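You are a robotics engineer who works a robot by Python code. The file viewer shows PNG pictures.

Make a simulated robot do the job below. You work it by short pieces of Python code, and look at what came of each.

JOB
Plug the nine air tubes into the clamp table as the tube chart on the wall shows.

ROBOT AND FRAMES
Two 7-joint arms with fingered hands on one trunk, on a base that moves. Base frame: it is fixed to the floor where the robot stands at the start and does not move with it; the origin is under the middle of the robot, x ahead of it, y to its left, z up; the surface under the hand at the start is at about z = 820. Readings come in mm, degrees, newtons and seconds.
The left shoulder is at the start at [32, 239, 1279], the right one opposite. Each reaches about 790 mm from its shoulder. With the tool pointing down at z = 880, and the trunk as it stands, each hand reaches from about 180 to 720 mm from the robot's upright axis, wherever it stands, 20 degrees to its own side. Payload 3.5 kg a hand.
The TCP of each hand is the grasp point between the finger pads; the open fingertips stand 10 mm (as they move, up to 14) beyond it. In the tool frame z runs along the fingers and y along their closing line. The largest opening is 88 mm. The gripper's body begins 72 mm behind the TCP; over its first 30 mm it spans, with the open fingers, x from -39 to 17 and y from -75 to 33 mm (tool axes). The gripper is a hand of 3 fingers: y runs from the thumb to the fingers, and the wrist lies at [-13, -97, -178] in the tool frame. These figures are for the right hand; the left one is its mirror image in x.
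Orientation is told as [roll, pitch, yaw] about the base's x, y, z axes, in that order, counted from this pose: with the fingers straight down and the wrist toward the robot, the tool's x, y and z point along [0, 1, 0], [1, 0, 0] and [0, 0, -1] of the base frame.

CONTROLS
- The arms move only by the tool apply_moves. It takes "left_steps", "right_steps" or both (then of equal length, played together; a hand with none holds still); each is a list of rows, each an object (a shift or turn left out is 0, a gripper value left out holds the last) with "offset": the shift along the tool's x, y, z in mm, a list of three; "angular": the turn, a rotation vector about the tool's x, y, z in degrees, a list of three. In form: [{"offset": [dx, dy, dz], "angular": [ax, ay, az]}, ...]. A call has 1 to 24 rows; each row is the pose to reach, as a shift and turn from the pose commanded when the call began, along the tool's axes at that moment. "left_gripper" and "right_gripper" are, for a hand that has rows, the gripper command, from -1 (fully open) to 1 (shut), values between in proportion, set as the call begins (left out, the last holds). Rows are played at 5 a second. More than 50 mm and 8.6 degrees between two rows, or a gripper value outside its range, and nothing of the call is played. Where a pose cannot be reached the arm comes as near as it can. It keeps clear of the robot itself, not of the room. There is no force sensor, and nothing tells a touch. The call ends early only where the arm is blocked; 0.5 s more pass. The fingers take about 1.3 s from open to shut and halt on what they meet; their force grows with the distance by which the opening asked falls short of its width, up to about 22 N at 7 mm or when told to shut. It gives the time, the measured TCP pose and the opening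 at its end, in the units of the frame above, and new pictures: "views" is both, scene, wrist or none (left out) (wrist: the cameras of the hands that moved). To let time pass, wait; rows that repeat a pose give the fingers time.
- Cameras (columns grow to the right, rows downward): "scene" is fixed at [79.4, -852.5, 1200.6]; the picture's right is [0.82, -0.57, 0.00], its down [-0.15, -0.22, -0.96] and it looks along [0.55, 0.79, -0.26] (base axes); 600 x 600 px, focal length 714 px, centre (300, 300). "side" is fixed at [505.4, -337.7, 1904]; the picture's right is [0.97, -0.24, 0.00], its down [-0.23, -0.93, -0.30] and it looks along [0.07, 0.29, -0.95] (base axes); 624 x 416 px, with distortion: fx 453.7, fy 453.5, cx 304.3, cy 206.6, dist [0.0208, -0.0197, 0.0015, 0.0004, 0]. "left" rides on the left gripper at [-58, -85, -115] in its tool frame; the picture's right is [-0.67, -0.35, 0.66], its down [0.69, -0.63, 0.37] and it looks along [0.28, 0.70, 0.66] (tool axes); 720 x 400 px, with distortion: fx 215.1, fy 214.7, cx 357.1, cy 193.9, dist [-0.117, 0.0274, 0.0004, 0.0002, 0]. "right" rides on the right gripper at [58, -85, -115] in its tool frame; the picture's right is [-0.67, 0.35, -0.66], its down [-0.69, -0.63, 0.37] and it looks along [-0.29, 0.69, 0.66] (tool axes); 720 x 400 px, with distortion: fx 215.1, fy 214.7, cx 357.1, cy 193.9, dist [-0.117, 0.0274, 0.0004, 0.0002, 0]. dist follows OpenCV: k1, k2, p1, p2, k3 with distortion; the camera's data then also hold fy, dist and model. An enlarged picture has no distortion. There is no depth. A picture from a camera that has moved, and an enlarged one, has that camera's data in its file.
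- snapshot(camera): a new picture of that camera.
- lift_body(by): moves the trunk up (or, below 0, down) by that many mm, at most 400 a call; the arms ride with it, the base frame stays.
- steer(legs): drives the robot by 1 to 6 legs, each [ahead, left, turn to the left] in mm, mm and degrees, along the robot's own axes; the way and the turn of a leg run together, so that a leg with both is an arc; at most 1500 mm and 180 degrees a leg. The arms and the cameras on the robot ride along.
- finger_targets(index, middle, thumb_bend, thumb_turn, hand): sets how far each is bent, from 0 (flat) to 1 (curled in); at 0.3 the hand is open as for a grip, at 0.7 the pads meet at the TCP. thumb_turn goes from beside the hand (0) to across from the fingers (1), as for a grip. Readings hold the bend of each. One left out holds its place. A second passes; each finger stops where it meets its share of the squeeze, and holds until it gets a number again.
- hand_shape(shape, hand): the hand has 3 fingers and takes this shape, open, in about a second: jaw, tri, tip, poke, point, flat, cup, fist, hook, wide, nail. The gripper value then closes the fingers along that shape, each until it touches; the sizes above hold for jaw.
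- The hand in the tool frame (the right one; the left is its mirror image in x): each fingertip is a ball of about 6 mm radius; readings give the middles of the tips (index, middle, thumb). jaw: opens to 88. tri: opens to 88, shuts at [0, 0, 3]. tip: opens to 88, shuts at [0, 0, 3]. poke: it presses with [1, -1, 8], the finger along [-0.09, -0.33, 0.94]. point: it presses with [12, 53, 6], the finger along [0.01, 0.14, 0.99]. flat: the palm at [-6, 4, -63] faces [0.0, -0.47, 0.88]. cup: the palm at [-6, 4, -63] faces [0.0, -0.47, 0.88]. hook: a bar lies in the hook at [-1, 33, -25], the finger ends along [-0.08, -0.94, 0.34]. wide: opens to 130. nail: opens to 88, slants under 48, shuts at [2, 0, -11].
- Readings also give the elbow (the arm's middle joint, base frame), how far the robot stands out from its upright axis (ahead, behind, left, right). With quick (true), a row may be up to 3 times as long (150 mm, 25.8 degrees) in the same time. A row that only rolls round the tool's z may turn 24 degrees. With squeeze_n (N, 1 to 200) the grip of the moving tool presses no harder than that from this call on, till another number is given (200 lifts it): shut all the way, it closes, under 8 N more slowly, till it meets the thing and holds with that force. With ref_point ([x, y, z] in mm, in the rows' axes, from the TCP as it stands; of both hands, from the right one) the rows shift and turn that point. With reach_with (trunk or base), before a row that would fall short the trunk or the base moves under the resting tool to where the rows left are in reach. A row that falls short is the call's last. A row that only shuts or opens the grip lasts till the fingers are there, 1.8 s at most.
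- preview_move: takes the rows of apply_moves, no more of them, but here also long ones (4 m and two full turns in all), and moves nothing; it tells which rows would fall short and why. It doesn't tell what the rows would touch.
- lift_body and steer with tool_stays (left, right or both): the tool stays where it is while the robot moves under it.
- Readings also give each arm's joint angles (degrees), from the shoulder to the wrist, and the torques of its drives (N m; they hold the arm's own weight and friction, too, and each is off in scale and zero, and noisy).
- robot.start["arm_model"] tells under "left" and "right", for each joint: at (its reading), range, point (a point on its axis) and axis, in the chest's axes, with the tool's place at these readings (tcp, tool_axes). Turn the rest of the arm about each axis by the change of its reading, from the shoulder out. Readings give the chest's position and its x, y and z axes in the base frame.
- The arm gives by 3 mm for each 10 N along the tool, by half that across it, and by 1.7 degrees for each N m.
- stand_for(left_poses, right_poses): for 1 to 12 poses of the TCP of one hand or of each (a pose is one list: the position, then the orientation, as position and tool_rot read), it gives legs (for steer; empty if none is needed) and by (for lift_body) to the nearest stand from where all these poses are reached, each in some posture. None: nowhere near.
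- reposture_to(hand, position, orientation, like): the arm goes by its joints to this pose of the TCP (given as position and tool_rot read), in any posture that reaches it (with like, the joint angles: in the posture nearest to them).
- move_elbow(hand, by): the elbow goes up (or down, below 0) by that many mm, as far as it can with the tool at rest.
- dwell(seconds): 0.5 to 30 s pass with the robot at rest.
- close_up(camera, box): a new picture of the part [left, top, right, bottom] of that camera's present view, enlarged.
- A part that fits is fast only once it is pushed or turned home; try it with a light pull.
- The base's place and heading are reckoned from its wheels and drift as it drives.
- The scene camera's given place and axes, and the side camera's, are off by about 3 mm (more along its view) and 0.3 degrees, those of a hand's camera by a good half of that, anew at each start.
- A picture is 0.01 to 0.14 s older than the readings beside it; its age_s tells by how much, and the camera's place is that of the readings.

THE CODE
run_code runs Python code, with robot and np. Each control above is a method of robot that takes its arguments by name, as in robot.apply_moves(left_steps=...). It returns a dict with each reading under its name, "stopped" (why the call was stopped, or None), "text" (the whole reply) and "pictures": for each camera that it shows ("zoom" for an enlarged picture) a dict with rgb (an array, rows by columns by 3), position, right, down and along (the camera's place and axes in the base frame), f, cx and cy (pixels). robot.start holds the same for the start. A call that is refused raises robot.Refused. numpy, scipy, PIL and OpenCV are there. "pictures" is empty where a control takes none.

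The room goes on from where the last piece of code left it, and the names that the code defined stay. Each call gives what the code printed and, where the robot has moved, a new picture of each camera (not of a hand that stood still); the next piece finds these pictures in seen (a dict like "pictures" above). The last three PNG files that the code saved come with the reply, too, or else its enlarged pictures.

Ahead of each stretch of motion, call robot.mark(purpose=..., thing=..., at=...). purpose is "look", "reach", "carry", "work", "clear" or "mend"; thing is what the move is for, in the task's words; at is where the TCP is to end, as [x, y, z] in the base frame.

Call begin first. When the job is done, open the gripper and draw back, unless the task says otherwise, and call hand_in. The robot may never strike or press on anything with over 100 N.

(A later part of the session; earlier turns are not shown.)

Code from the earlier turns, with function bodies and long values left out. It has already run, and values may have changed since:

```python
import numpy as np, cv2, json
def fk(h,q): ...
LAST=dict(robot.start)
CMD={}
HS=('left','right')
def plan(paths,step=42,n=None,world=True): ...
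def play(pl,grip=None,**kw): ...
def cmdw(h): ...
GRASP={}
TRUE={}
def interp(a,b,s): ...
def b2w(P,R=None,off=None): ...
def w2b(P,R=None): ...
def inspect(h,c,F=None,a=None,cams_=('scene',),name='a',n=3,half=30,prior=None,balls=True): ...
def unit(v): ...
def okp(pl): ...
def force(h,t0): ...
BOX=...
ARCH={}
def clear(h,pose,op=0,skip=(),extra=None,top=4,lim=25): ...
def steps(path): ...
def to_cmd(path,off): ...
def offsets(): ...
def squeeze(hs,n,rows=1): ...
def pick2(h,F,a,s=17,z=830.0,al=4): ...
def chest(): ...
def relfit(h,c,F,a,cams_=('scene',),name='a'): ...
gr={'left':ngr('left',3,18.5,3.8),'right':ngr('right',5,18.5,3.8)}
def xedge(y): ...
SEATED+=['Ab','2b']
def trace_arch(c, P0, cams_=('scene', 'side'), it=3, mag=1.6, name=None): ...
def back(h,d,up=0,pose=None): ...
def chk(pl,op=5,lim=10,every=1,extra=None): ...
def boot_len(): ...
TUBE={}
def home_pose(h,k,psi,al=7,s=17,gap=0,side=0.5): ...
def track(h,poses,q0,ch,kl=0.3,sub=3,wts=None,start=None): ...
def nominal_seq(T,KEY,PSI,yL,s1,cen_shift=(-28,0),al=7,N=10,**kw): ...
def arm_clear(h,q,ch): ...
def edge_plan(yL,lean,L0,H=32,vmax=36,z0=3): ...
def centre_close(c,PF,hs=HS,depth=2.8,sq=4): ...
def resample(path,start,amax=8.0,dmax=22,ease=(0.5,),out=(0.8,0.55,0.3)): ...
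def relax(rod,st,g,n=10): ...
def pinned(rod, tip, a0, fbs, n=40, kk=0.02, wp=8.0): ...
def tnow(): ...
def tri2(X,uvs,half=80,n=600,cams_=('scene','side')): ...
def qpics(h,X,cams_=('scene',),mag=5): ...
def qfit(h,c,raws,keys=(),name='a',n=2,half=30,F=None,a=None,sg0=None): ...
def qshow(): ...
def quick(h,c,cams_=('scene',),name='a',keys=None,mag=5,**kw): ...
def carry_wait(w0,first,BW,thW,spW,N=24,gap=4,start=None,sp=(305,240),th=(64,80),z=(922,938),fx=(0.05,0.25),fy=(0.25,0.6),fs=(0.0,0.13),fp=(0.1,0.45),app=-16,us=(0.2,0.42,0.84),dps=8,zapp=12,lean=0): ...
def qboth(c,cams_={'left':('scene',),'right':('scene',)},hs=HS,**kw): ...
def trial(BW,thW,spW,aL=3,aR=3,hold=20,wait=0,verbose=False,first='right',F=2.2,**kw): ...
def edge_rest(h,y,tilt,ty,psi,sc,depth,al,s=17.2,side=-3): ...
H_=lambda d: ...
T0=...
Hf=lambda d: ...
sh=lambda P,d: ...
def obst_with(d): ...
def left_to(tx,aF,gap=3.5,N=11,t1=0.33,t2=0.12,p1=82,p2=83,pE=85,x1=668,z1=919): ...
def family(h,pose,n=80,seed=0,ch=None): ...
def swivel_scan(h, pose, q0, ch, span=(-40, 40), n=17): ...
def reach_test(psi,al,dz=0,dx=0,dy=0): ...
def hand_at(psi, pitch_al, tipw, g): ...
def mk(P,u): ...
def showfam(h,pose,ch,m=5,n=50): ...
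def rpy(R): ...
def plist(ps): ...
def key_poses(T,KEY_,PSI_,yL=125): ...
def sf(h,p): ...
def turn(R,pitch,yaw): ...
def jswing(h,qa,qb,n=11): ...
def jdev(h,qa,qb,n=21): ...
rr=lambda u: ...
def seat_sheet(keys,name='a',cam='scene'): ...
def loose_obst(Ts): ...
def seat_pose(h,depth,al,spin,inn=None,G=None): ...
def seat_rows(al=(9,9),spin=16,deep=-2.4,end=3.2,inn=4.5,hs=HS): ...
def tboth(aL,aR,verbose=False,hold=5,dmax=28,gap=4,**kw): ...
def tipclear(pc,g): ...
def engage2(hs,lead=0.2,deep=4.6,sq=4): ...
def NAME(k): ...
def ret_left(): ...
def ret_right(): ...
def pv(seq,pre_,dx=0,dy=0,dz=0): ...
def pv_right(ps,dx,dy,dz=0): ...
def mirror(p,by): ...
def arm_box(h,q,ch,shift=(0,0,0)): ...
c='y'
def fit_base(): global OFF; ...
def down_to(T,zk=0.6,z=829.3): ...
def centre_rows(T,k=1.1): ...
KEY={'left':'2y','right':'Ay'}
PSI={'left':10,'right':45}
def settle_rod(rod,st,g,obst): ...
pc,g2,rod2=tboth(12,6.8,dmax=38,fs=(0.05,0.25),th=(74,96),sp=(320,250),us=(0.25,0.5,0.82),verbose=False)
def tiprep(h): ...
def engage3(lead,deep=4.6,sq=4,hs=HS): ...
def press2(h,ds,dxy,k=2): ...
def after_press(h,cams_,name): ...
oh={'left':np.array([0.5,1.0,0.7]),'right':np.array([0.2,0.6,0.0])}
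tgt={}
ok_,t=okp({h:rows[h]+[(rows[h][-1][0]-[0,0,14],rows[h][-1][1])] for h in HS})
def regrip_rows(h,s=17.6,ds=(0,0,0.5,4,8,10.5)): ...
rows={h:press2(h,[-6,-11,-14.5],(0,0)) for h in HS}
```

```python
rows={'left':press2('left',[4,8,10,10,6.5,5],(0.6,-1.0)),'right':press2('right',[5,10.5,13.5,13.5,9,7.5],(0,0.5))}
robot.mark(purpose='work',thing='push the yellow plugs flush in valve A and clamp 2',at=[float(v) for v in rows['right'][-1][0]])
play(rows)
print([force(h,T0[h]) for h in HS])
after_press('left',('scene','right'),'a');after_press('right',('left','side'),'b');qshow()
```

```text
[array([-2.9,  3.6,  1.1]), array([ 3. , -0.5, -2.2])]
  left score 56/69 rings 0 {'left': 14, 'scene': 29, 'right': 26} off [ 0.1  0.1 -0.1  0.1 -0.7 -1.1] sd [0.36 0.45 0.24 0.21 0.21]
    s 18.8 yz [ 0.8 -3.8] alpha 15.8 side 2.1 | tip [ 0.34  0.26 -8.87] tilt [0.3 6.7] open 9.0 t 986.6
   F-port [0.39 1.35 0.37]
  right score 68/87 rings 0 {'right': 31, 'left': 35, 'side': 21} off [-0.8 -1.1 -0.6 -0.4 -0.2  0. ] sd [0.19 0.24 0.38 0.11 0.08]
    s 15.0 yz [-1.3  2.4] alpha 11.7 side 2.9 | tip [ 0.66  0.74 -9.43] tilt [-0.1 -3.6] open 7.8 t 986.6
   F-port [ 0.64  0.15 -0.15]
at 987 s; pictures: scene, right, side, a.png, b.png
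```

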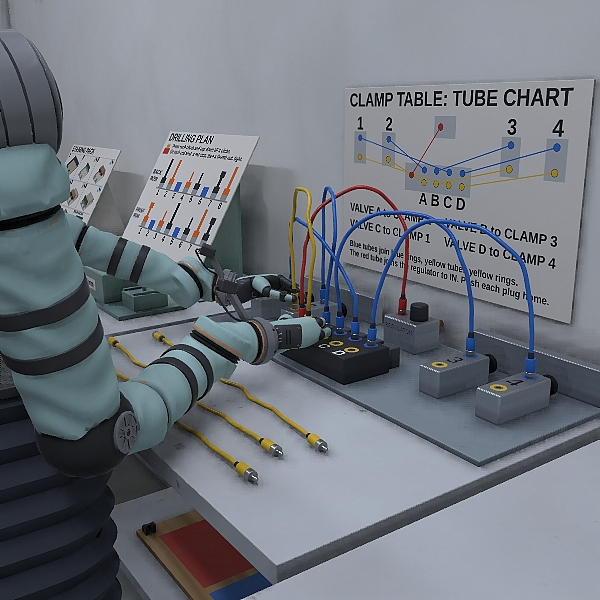

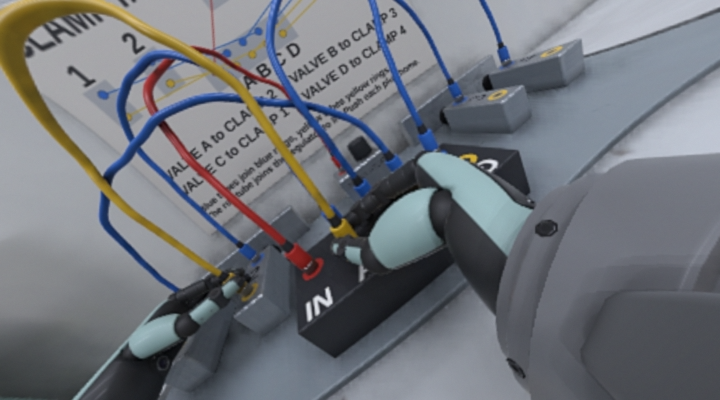

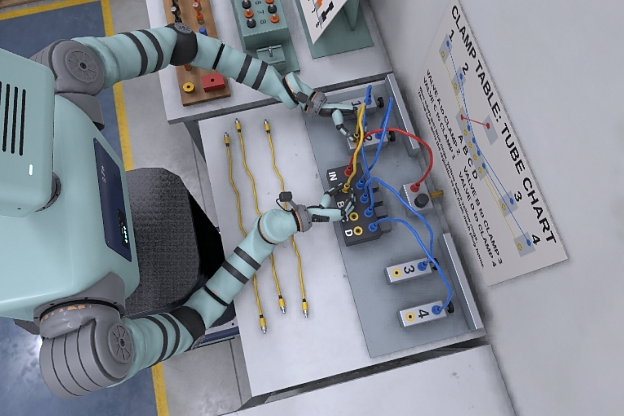

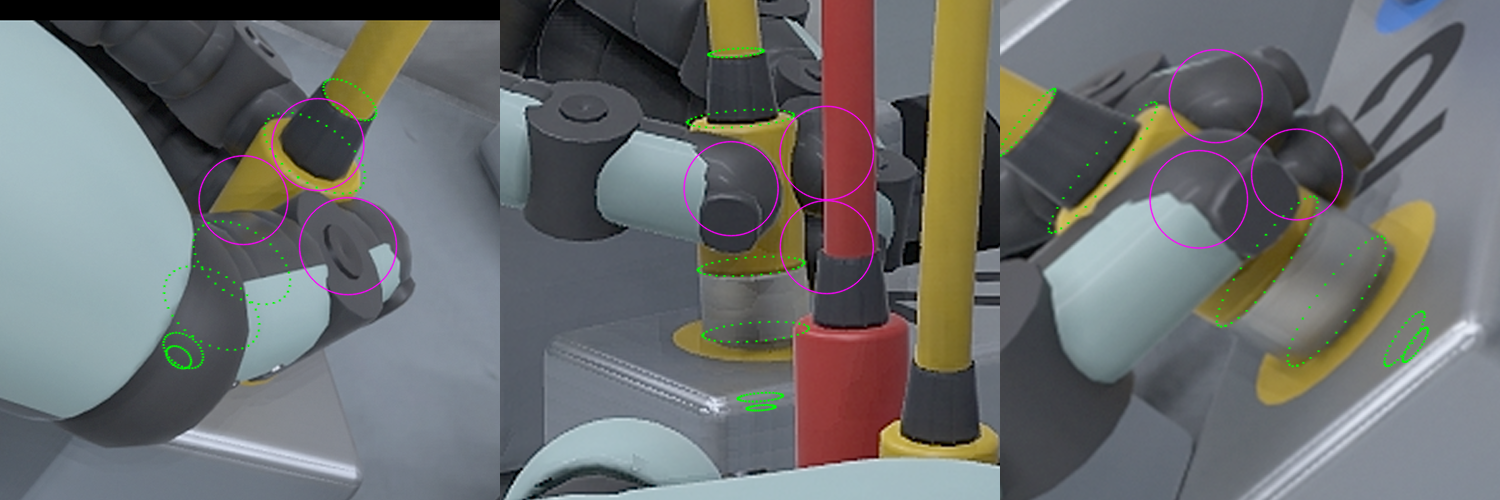

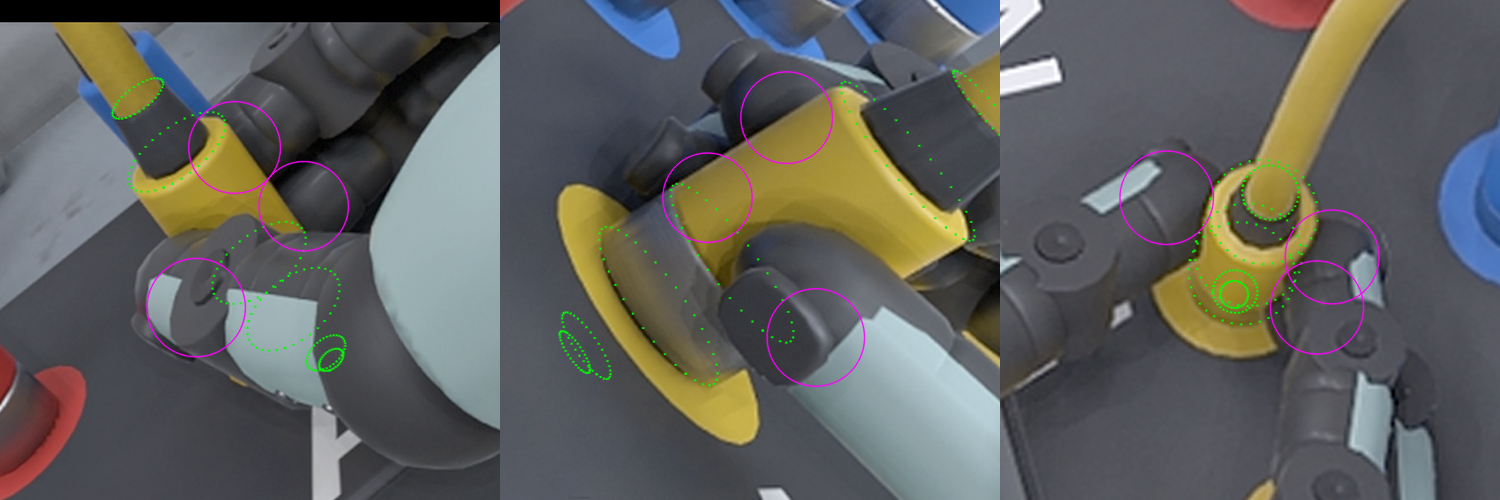

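```python
for k in ('Ay','2y'):
    if k not in SEATED: SEATED.append(k)
ARCH['A2y']=rod2.P.copy()
for h in HS: print(h,np.round(LAST[h+'_joint angles']))
def to_pick(T,H=30,b1=45,up1=12,mid_={},step=44):
    wps={};hv={}
    for h in HS:
        F,a=TUBE[T][h];P,R=pick2(h,F,unit(a*[1,1,0]),s=17.3,z=829.3,al=2);hv[h]=(P+[0,0.8,H],R);p1=back(h,b1,up1)
        m=interp(p1,hv[h],0.5);m=(np.r_[m[0][:2],925]+mid_.get(h,0),m[1]);wps[h]=[p1,m,hv[h]]
    C0=dict(CMD);first={h:[w2b(*back(h,d,u)) for d,u in ((0.3,0.3),(1.5,1),(9,4))] for h in HS}
    for h in HS: CMD[h]=first[h][-1]
    pl=plan(wps,step=step);CMD.update(C0);return {h:first[h]+pl[h] for h in HS}
pl=to_pick('T6',b1=40,up1=16,mid_={'left':np.array([-25,10,0]),'right':np.array([-10,10,0])})
print(len(pl['left']),steps({h:[CMD[h]]+pl[h] for h in HS}));chk({h:pl[h][2:] for h in HS},op=4,lim=10)
print(okp(pl)[1][:300])
KEY={'left':'1y','right':'Cy'};PSI={'left':36,'right':50}
seq=nominal_seq('T6',KEY,PSI,215,22,cen_shift=(-26,15),N=7,th=(62,82),sp=(345,315),fs=(0.05,0.25))
full={h:pl[h][3::3]+[w2b(*p) for p in seq[h]] for h in HS};print(len(full['left']),okp(full)[1][:300])
```

```text
left [ 39.  42. -54.  68.  11.  23. 116.]
right [ 14.  -2. -33.  85. -58. -36. 165.]
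17 {'left': (np.float64(26.2), np.float64(7.0)), 'right': (np.float64(31.9), np.float64(7.5))}
  left [(0, (4.3, 'index', 'plug 2y'))]
  right [(0, (3.4, 'thumb', 'plug Ay'))]
every row is in reach
20 right hand would fall short: row 18 (row 18: the arm would meet the robot's body; short by 6.0 mm and 2.0 degrees; another posture of the arm reaches the last pose; with reach_with the robot looks for a place from which the rows are in reach)
at 987 s; pictures: scene, side
```

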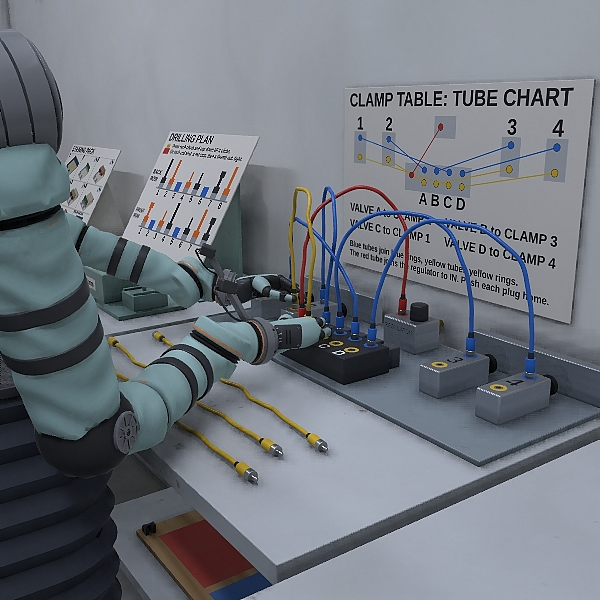

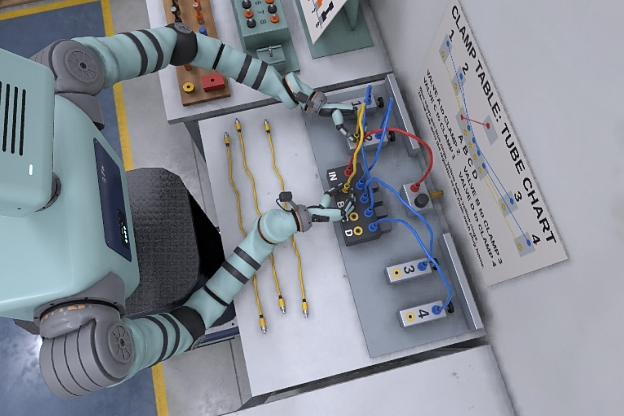

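```python
def arm_box(h,q,ch,shift=(0,0,0)):
    p,r,pts,axs=fk(h,np.array(q,float));Pts=(ch[1]@pts.T).T+ch[0];sh_,e,w=Pts[1],Pts[3],Pts[5];u=np.linspace(0,1,20)[:,None]
    C=np.vstack([e+(w-e)*u,e+(sh_-e)*u]);rad=np.r_[55-15*np.minimum(1,u[:,0]*2.5),np.full(20,56)];C=np.array([b2w(c_) for c_ in C])+shift;out=[]
    for k in BOX:
        lo,hi=BOX[k];d=np.linalg.norm(np.maximum(np.maximum(np.array(lo)-C,C-np.array(hi)),0),axis=1)-rad;out.append((round(float(d.min())),k))
    return min(out)
def armrep(pl):
    ch=chest()
    for h in pl:
        tr=track(h,pl[h],LAST[h+'_joint angles'],ch);cl=[arm_box(h,q,ch) for q,e,el in tr];print(' ',h,'err %.0f'%max(e for q,e,el in tr),min(cl),'end',tr[-1][0].round(),tr[-1][2].round())
armrep(pl)
robot.mark(purpose='clear',thing='yellow tube A to clamp 2',at=[float(v) for v in pl['left'][5][0]])
play({h:pl[h][:6] for h in HS},grip={'left':0.53,'right':0.55}) if False else None
robot.mark(purpose='reach',thing='yellow tube for valve C to clamp 1',at=[float(v) for v in pl['left'][-1][0]])
play(pl,grip={'left':0.53,'right':0.55})
for h in HS: print(h,LAST[h+'_position'],LAST[h+'_opening'],np.round(LAST[h+'_joint angles']),LAST[h+'_fingertips'])
seat_sheet(['Ay','2y','IN','Ab'])
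```

```text
left err 0 (25, 'benchdrill') end [ 47.  75. -77. 131.  40. -75. 108.] [ 339.  475. 1154.]
  right err 0 (38, 'table') end [   5.   33.  -25.  132.   38. -108.   79.] [ 223. -419.  947.]
left [539.5, 224.4, 858.3] 18.9 [ 64.  75. -97. 131.  36. -72. 119.] [[-5.2, 16.9, 3.4], [8.4, 16.6, 2.8], [-0.2, -17.5, 3.1]]
right [524.1, -244.9, 859.7] 21.2 [  15.   49.  -38.  133.   44. -105.   96.] [[5.4, 15.7, 2.7], [-8.5, 16.7, 2.9], [-1.1, -15.8, 1.7]]
at 992 s; pictures: scene, right, left, side, a.png
```

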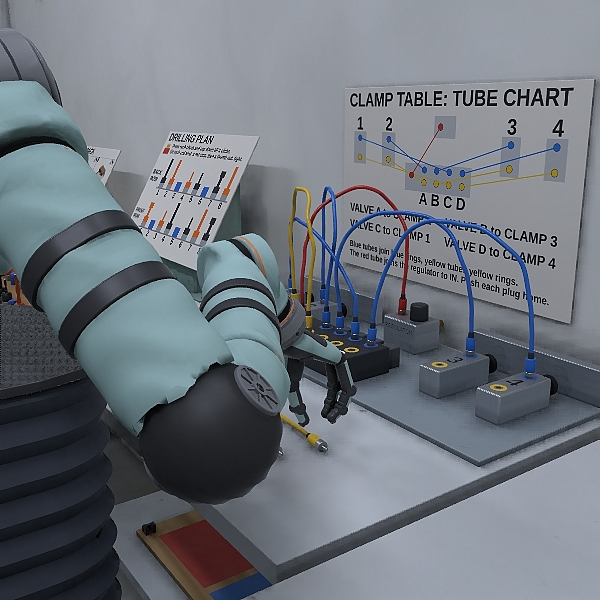

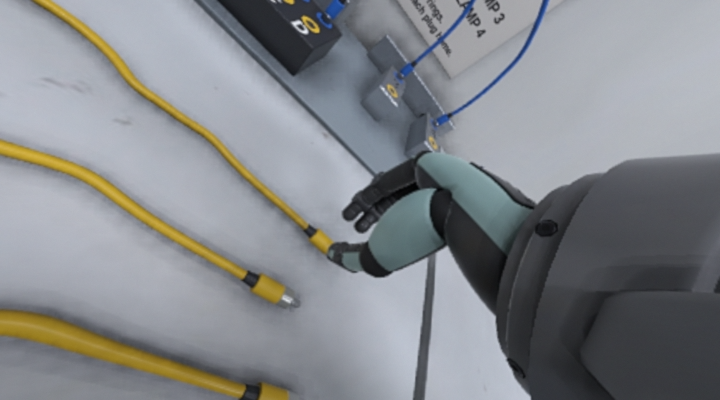

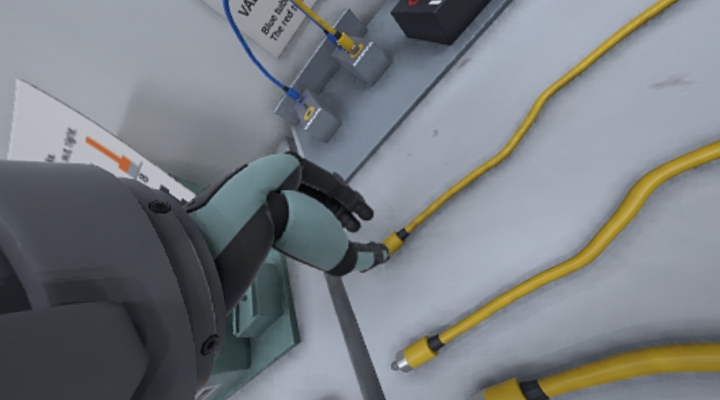

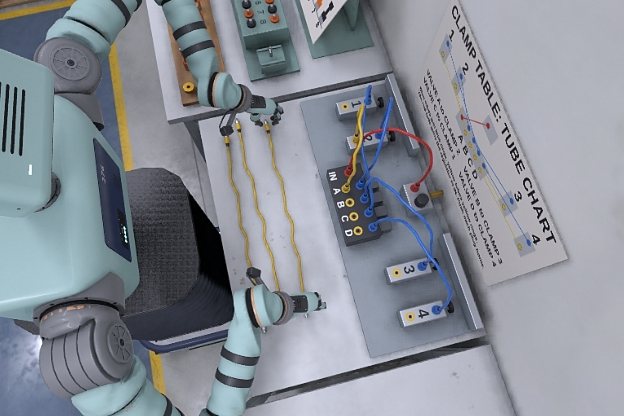

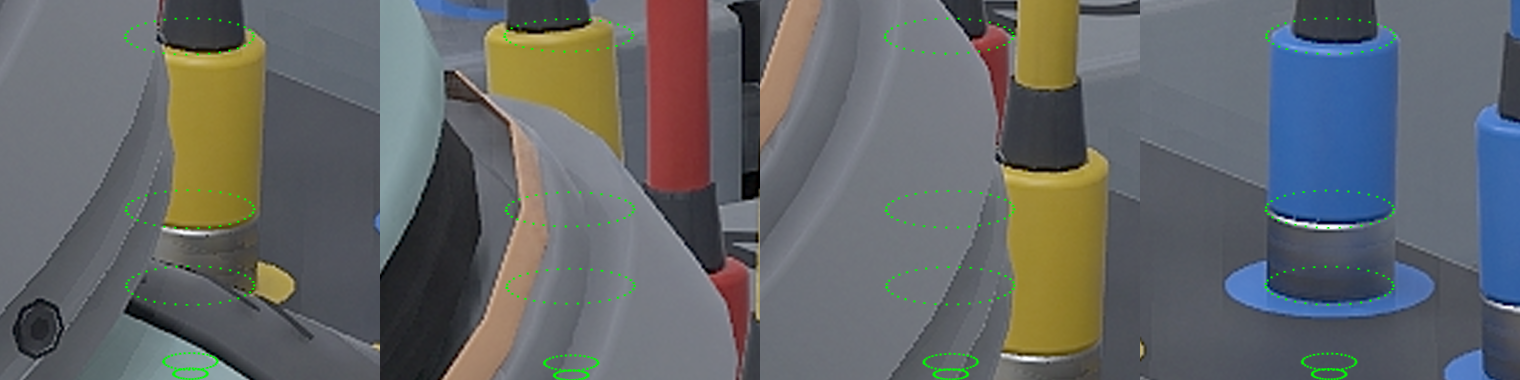

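```python
T='T6'
ARCH['A2y']=trace_arch('y',ARCH['A2y'],name='c')
for h in HS:
    F,a=TUBE[T][h];F,a,d=relfit(h,c,F,a,cams_=('side',) if h=='left' else ('scene',),name='a' if h=='left' else 'b');TUBE[T][h]=(F,a);print(F.round(1),(cmdw(h)[0]-TRUE[h][0]).round(1))
print(ARCH['A2y'][::3].round().tolist())
```

```text
left score 59/80 s17.5 in tool [-0.1 -0.4 34.3] a [-1.   -0.01 -0.06] tcp [543.09 224.7  858.87]
[543.1 243.2 824.1] [-0.3  1.4  0.4]
  right score 63/75 s17.5 in tool [ 2.7  0.3 33.5] a [ 1.    0.01 -0.03] tcp [ 525.9  -244.5   859.23]
[ 524.4 -260.2  825.6] [0.5 2.1 0.1]
[[747.0, 116.0, 915.0], [747.0, 128.0, 965.0], [749.0, 128.0, 1010.0], [736.0, 106.0, 1052.0], [723.0, 70.0, 1080.0], [692.0, 33.0, 1064.0], [693.0, -11.0, 1021.0], [684.0, -12.0, 968.0], [688.0, -2.0, 915.0]]
at 992 s; pictures: c.png, a.png, b.png
```

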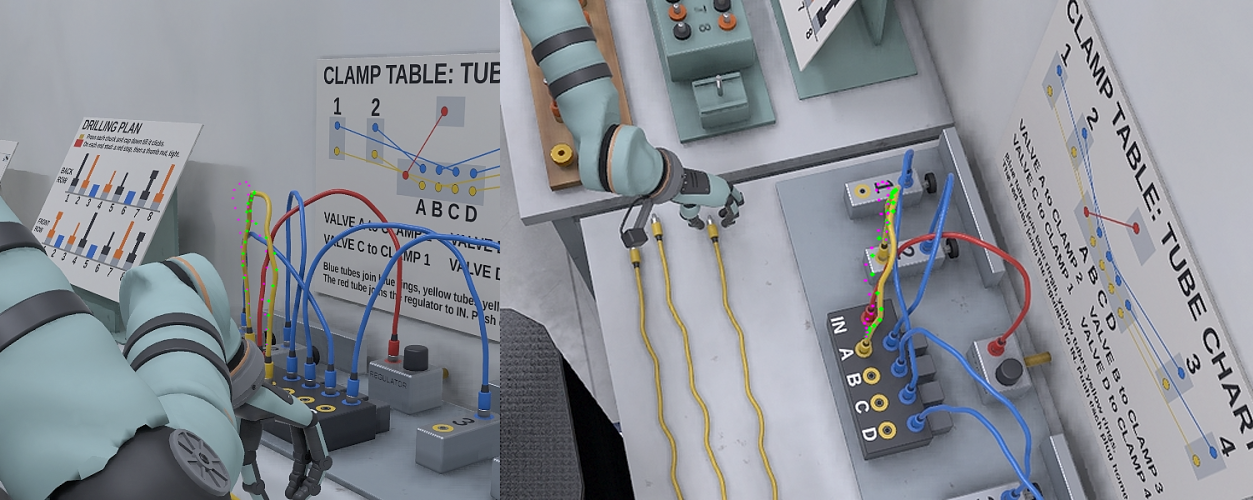

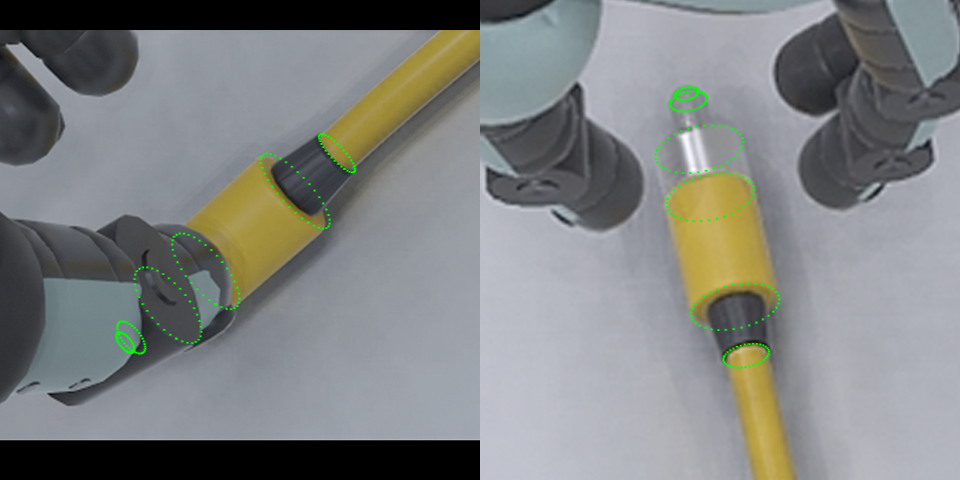

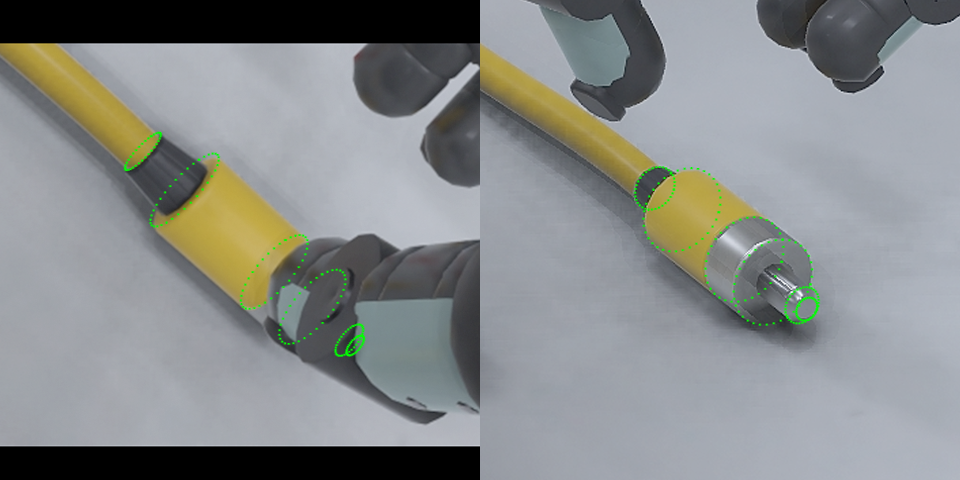

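```python
def down_to(T,zk=0.6,z=829.3,s=17.8):
    tg={}
    for h in HS:
        F,a=TUBE[T][h];a=unit(a*[1,1,0]);P,R=pick2(h,F,a,s=s,z=z,al=2);of=cmdw(h)[0]-TRUE[h][0];P=P+of*[0.9,0.9,zk];H=cmdw(h)[0][2]-P[2]
        tg[h]=([(P+[0,0,min(18,H*0.5)],R)] if H>12 else [])+[(P,R)]
    return plan(tg,step=15)
def centre_rows(T,k=1.0,s=17.8):
    rows={}
    for h in HS:
        F,a=TUBE[T][h];P,R=TRUE[h];d=R.T@(F+s*a-P);sh_=R[:,0]*d[0]*k+R[:,1]*(d[1]+0.3)*0.5;sh_[2]=0;Pc,Rc=cmdw(h);print(h,sh_.round(1))
        rows[h]=[w2b(Pc+sh_+[0,0,0.3],Rc),w2b(Pc+sh_,Rc)]
    return rows
pl=down_to(T);print(len(pl['left']));play(pl)
for h in HS:
    F,a=TUBE[T][h];F,a,d=relfit(h,c,F,a,cams_=('side',) if h=='left' else ('scene',),name='a' if h=='left' else 'b');TUBE[T][h]=(F,a);print(F.round(1),(cmdw(h)[0]-TRUE[h][0]).round(1),LAST[h+'_fingertips'])
```

```text
4
  left score 56/81 s17.5 in tool [-0.4  0.7  4.6] a [-1.    0.01 -0.05] tcp [541.86 225.61 830.15]
[542.9 242.8 825.3] [ 0.9  0.9 -0.6] [[-5.2, 16.9, 3.4], [8.4, 16.6, 2.8], [-0.2, -17.5, 3.1]]
  right score 60/72 s17.5 in tool [-0.2  0.9  3.6] a [ 1.    0.   -0.03] tcp [ 525.39 -242.48  829.23]
[ 524.3 -260.3  825.7] [1.8 1.9 0.1] [[5.4, 15.7, 2.7], [-8.5, 16.7, 2.9], [-1.1, -15.8, 1.7]]
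at 993 s; pictures: scene, right, left, side, a.png, b.png
```

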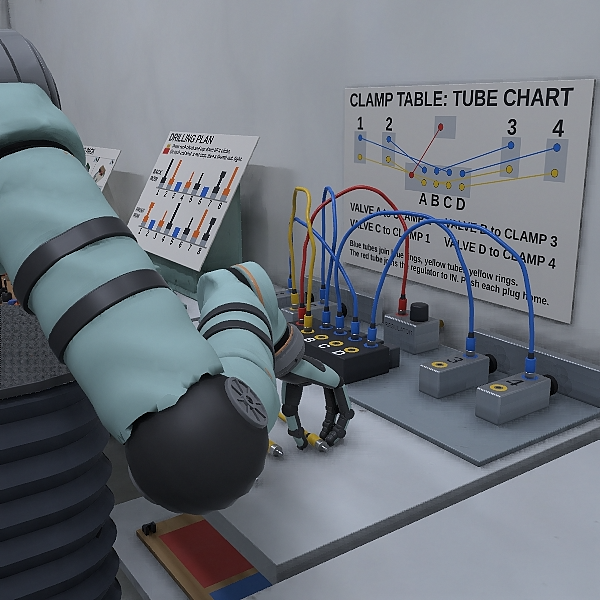

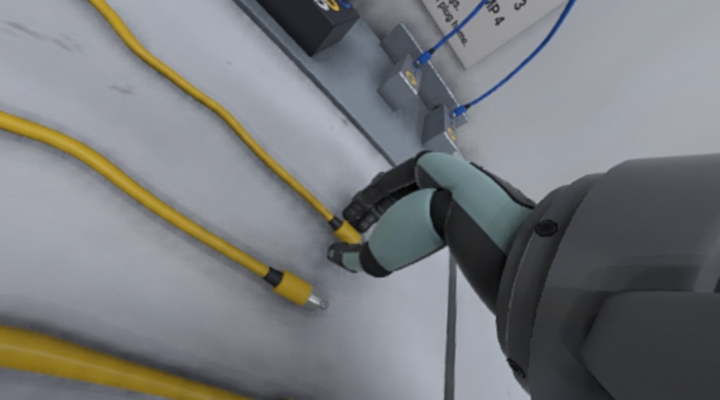

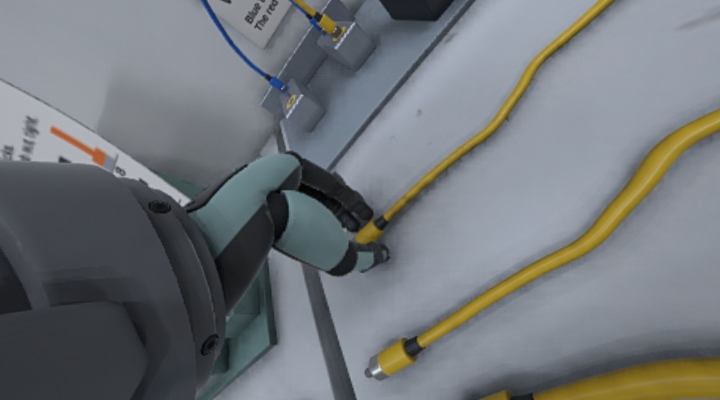

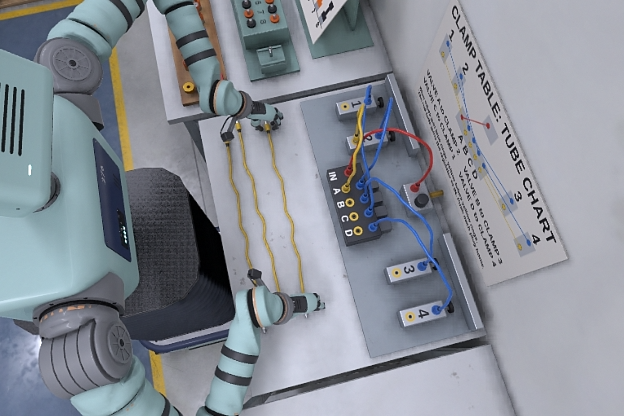

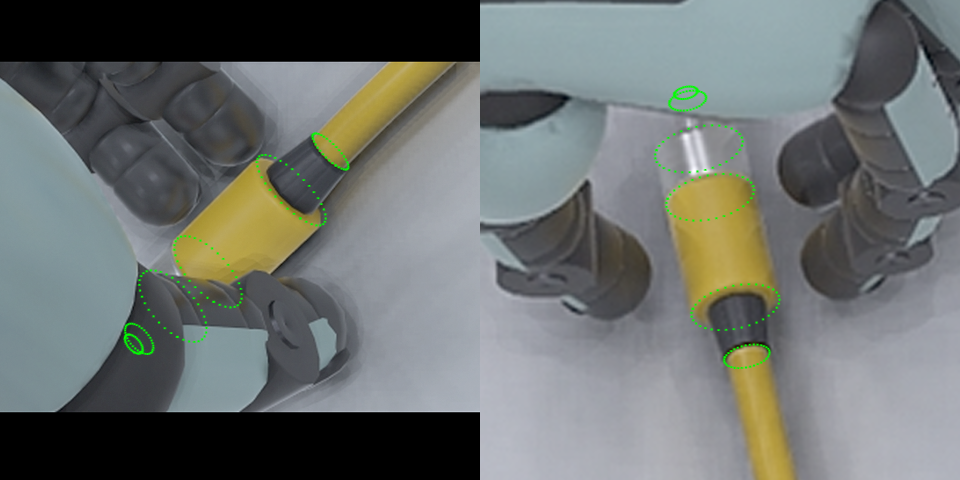

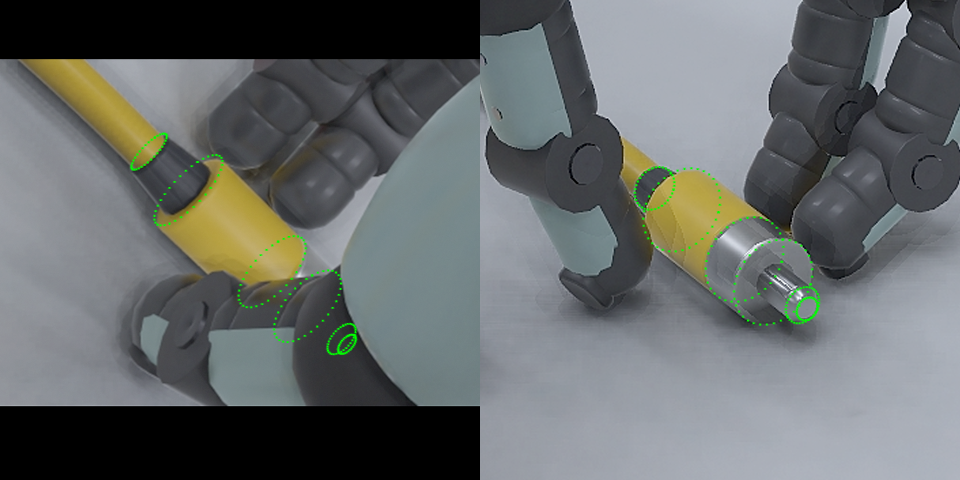

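```python
rows=centre_rows(T);rows['left']=[(P-[0,0,0.5],R) for P,R in rows['left']]
play(rows,grip={h:1 for h in HS},squeeze_n=5)
print([(LAST[h+'_opening'],LAST[h+'_fingertips']) for h in HS])
if max(LAST[h+'_opening'] for h in HS)>10: squeeze(HS,5)
for h in HS: inspect(h,c,*TUBE[T][h],cams_=('side',) if h=='left' else ('scene',),name='a' if h=='left' else 'b')
```

```text
left [ 0.5 -0.7  0. ]
right [0.6 0.  0. ]
[(7.8, [[-5.2, 9.3, 3.9], [9.6, 11.0, 3.6], [0.7, -11.1, 3.5]]), (9.0, [[5.2, 10.2, 4.5], [-10.6, 10.0, 2.1], [0.2, -11.9, 1.9]])]
  pnp left 2 d [-0.06  0.11 -0.68  0.01  0.02  0.  ] rms 0.06
  left score 45/61 {'left': 28, 'side': 33} off [-0.2   0.11  0.01  0.02] sd [0.22 0.47 0.85 0.14 0.22]
    F [543.86 242.85 825.26] a [-0.09 -1.    0.01] | s at TCP 18.4 yz [-0.52  4.52] alpha 2.9 side -3.6
  pnp right 1 d [-0.23 -0.47 -1.06  0.    0.03 -0.02] rms 0.15
  right score 50/53 {'right': 28, 'scene': 25} off [-0.09  0.07  0.01 -0.01] sd [0.36 0.45 0.32 0.2  0.22]
    F [ 523.19 -260.2   825.89] a [ 0.14  0.99 -0.02] | s at TCP 17.7 yz [-0.1   4.21] alpha 0.8 side 1.6
at 995 s; pictures: scene, right, left, side, a.png, b.png
```

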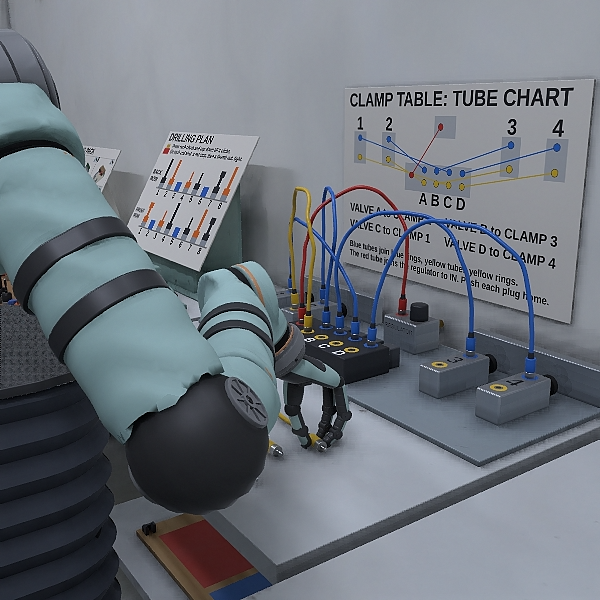

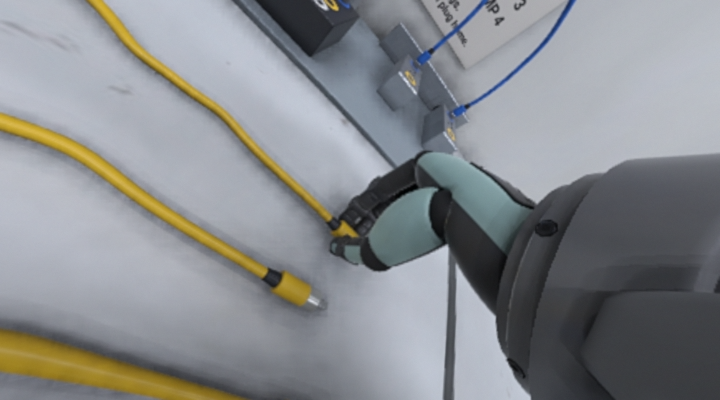

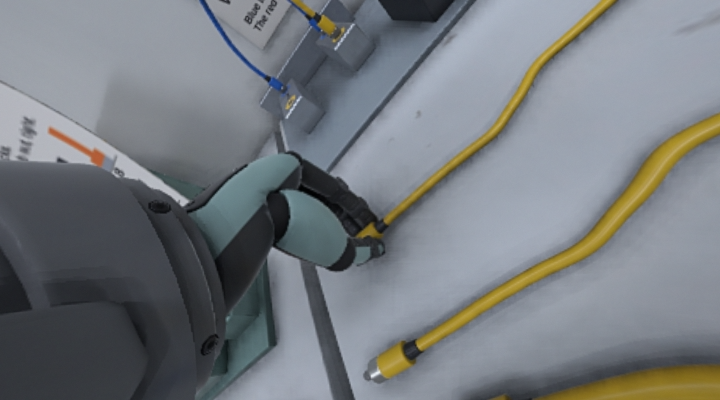

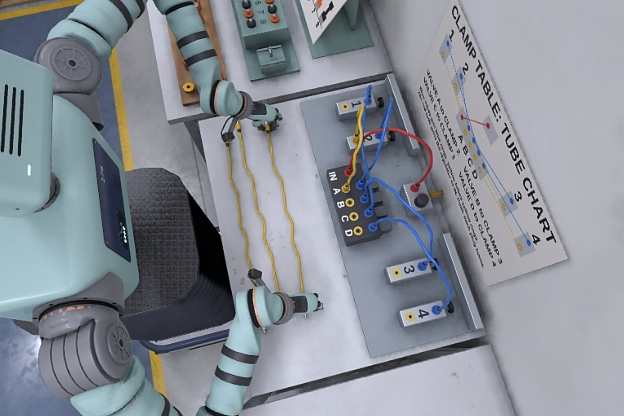

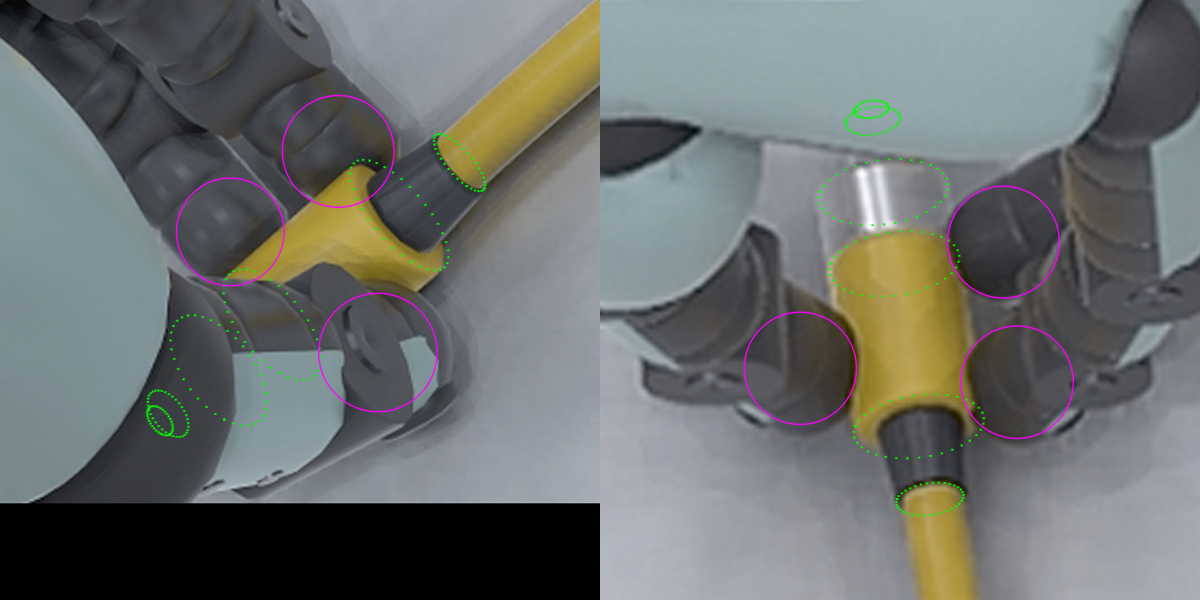

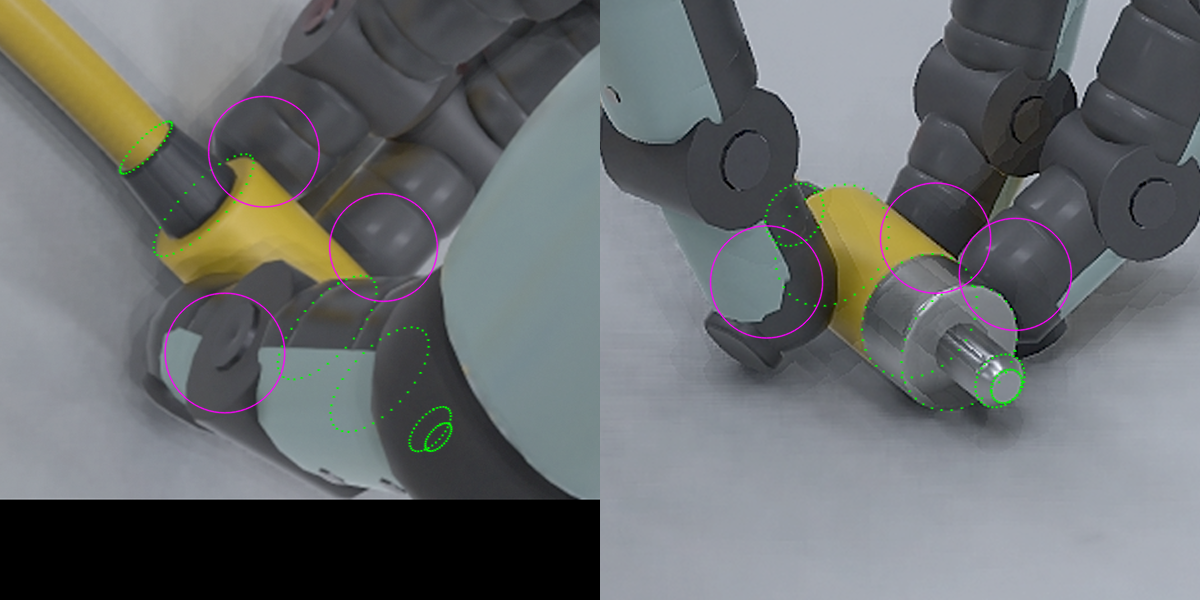

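```python
def to_edge(yL,H=28,vmax=42):
    for h in HS: gr[h]=GRASP[h]
    Lnow=boot_len();E,path=edge_plan(yL,(6.5,7.5),min(Lnow,436),H=H,vmax=vmax);o=offsets()
    for h in HS:
        for i in (-1,-2,-3): path[h][i]=(path[h][i][0]+[1.5,0,0],path[h][i][1])
    o={h:(np.clip(o[h][0],-1.2,1.2),o[h][1]) for h in HS};pl=to_cmd(path,o);print(round(Lnow,1))
    for h in HS: print(h,o[h][0].round(1),[p[0].round(1).tolist() for p in path[h][-3:]])
    ok_,t=okp(pl);print(len(pl['left']),steps({h:[CMD[h]]+pl[h] for h in HS}),t[:200]);chk(pl,op=0,lim=4);armrep(pl)
    return pl,ok_
pl,ok_=to_edge(222);assert ok_
robot.mark(purpose='carry',thing='yellow tube for valve C to clamp 1',at=[float(v) for v in pl['left'][-1][0]])
play(pl,squeeze_n=4)
for h in HS: inspect(h,c,cams_=('side','scene'),name='a' if h=='left' else 'b');print(LAST[h+'_fingertips'],LAST[h+'_opening'],TRUE[h][0].round(1),xedge(TRUE[h][0][1]))
```

```text
435.7
left [ 0.5  1.2 -1. ] [[646.0, 219.9, 855.7], [648.0, 219.8, 847.7], [648.0, 220.0, 839.5]]
right [ 1.2  1.2 -0.5] [[643.8, -245.3, 855.9], [646.1, -245.4, 847.9], [646.1, -245.6, 839.4]]
8 {'left': (np.float64(33.8), np.float64(2.5)), 'right': (np.float64(38.4), np.float64(2.9))} every row is in reach
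  left [(7, (0.8, 'index', 'plate'))]
  right [(7, (1.2, 'index', 'plate'))]
  left err 0 (90, 'benchdrill') end [ 53.  62. -81. 111.  28. -72. 110.] [ 386.  435. 1125.]
  right err 0 (134, 'table') end [ 27.  44. -45. 110.  26. -82.  81.] [ 325. -450. 1006.]
  pnp left 2 d [ 0.73  0.35  0.21 -0.01 -0.    0.01] rms 0.23
  left score 43/59 {'left': 28, 'side': 31, 'scene': 0} off [-0.17  0.05  0.02  0.01  0.    0.  ] sd [0.26 0.44 0.77 0.15 0.2 ]
    F [650.61 238.77 833.89] a [-0.07 -1.   -0.02] | s at TCP 18.7 yz [0.13 4.82] alpha 5.7 side -3.9
[[-4.8, 9.9, 4.4], [9.6, 11.0, 3.6], [0.7, -11.1, 3.5]] 7.4 [648.2 219.5 838.1] 643.4123297996131
  pnp right 3 d [-0.27 -0.9  -0.04  0.03  0.   -0.01] rms 0.23
  right score 49/52 {'right': 29, 'side': 0, 'scene': 23} off [ 0.   -0.07 -0.   -0.    0.01  0.  ] sd [0.41 0.44 0.31 0.28 0.22]
    F [ 647.68 -264.48  835.07] a [ 0.02  1.   -0.06] | s at TCP 17.7 yz [-0.21  4.18] alpha 3.8 side 1.1
[[5.9, 9.9, 2.4], [-10.6, 10.0, 2.1], [0.2, -11.9, 1.9]] 9.4 [ 647.3 -246.2  838. ] 641.6890094296336
at 997 s; pictures: scene, right, left, side, a.png, b.png
```

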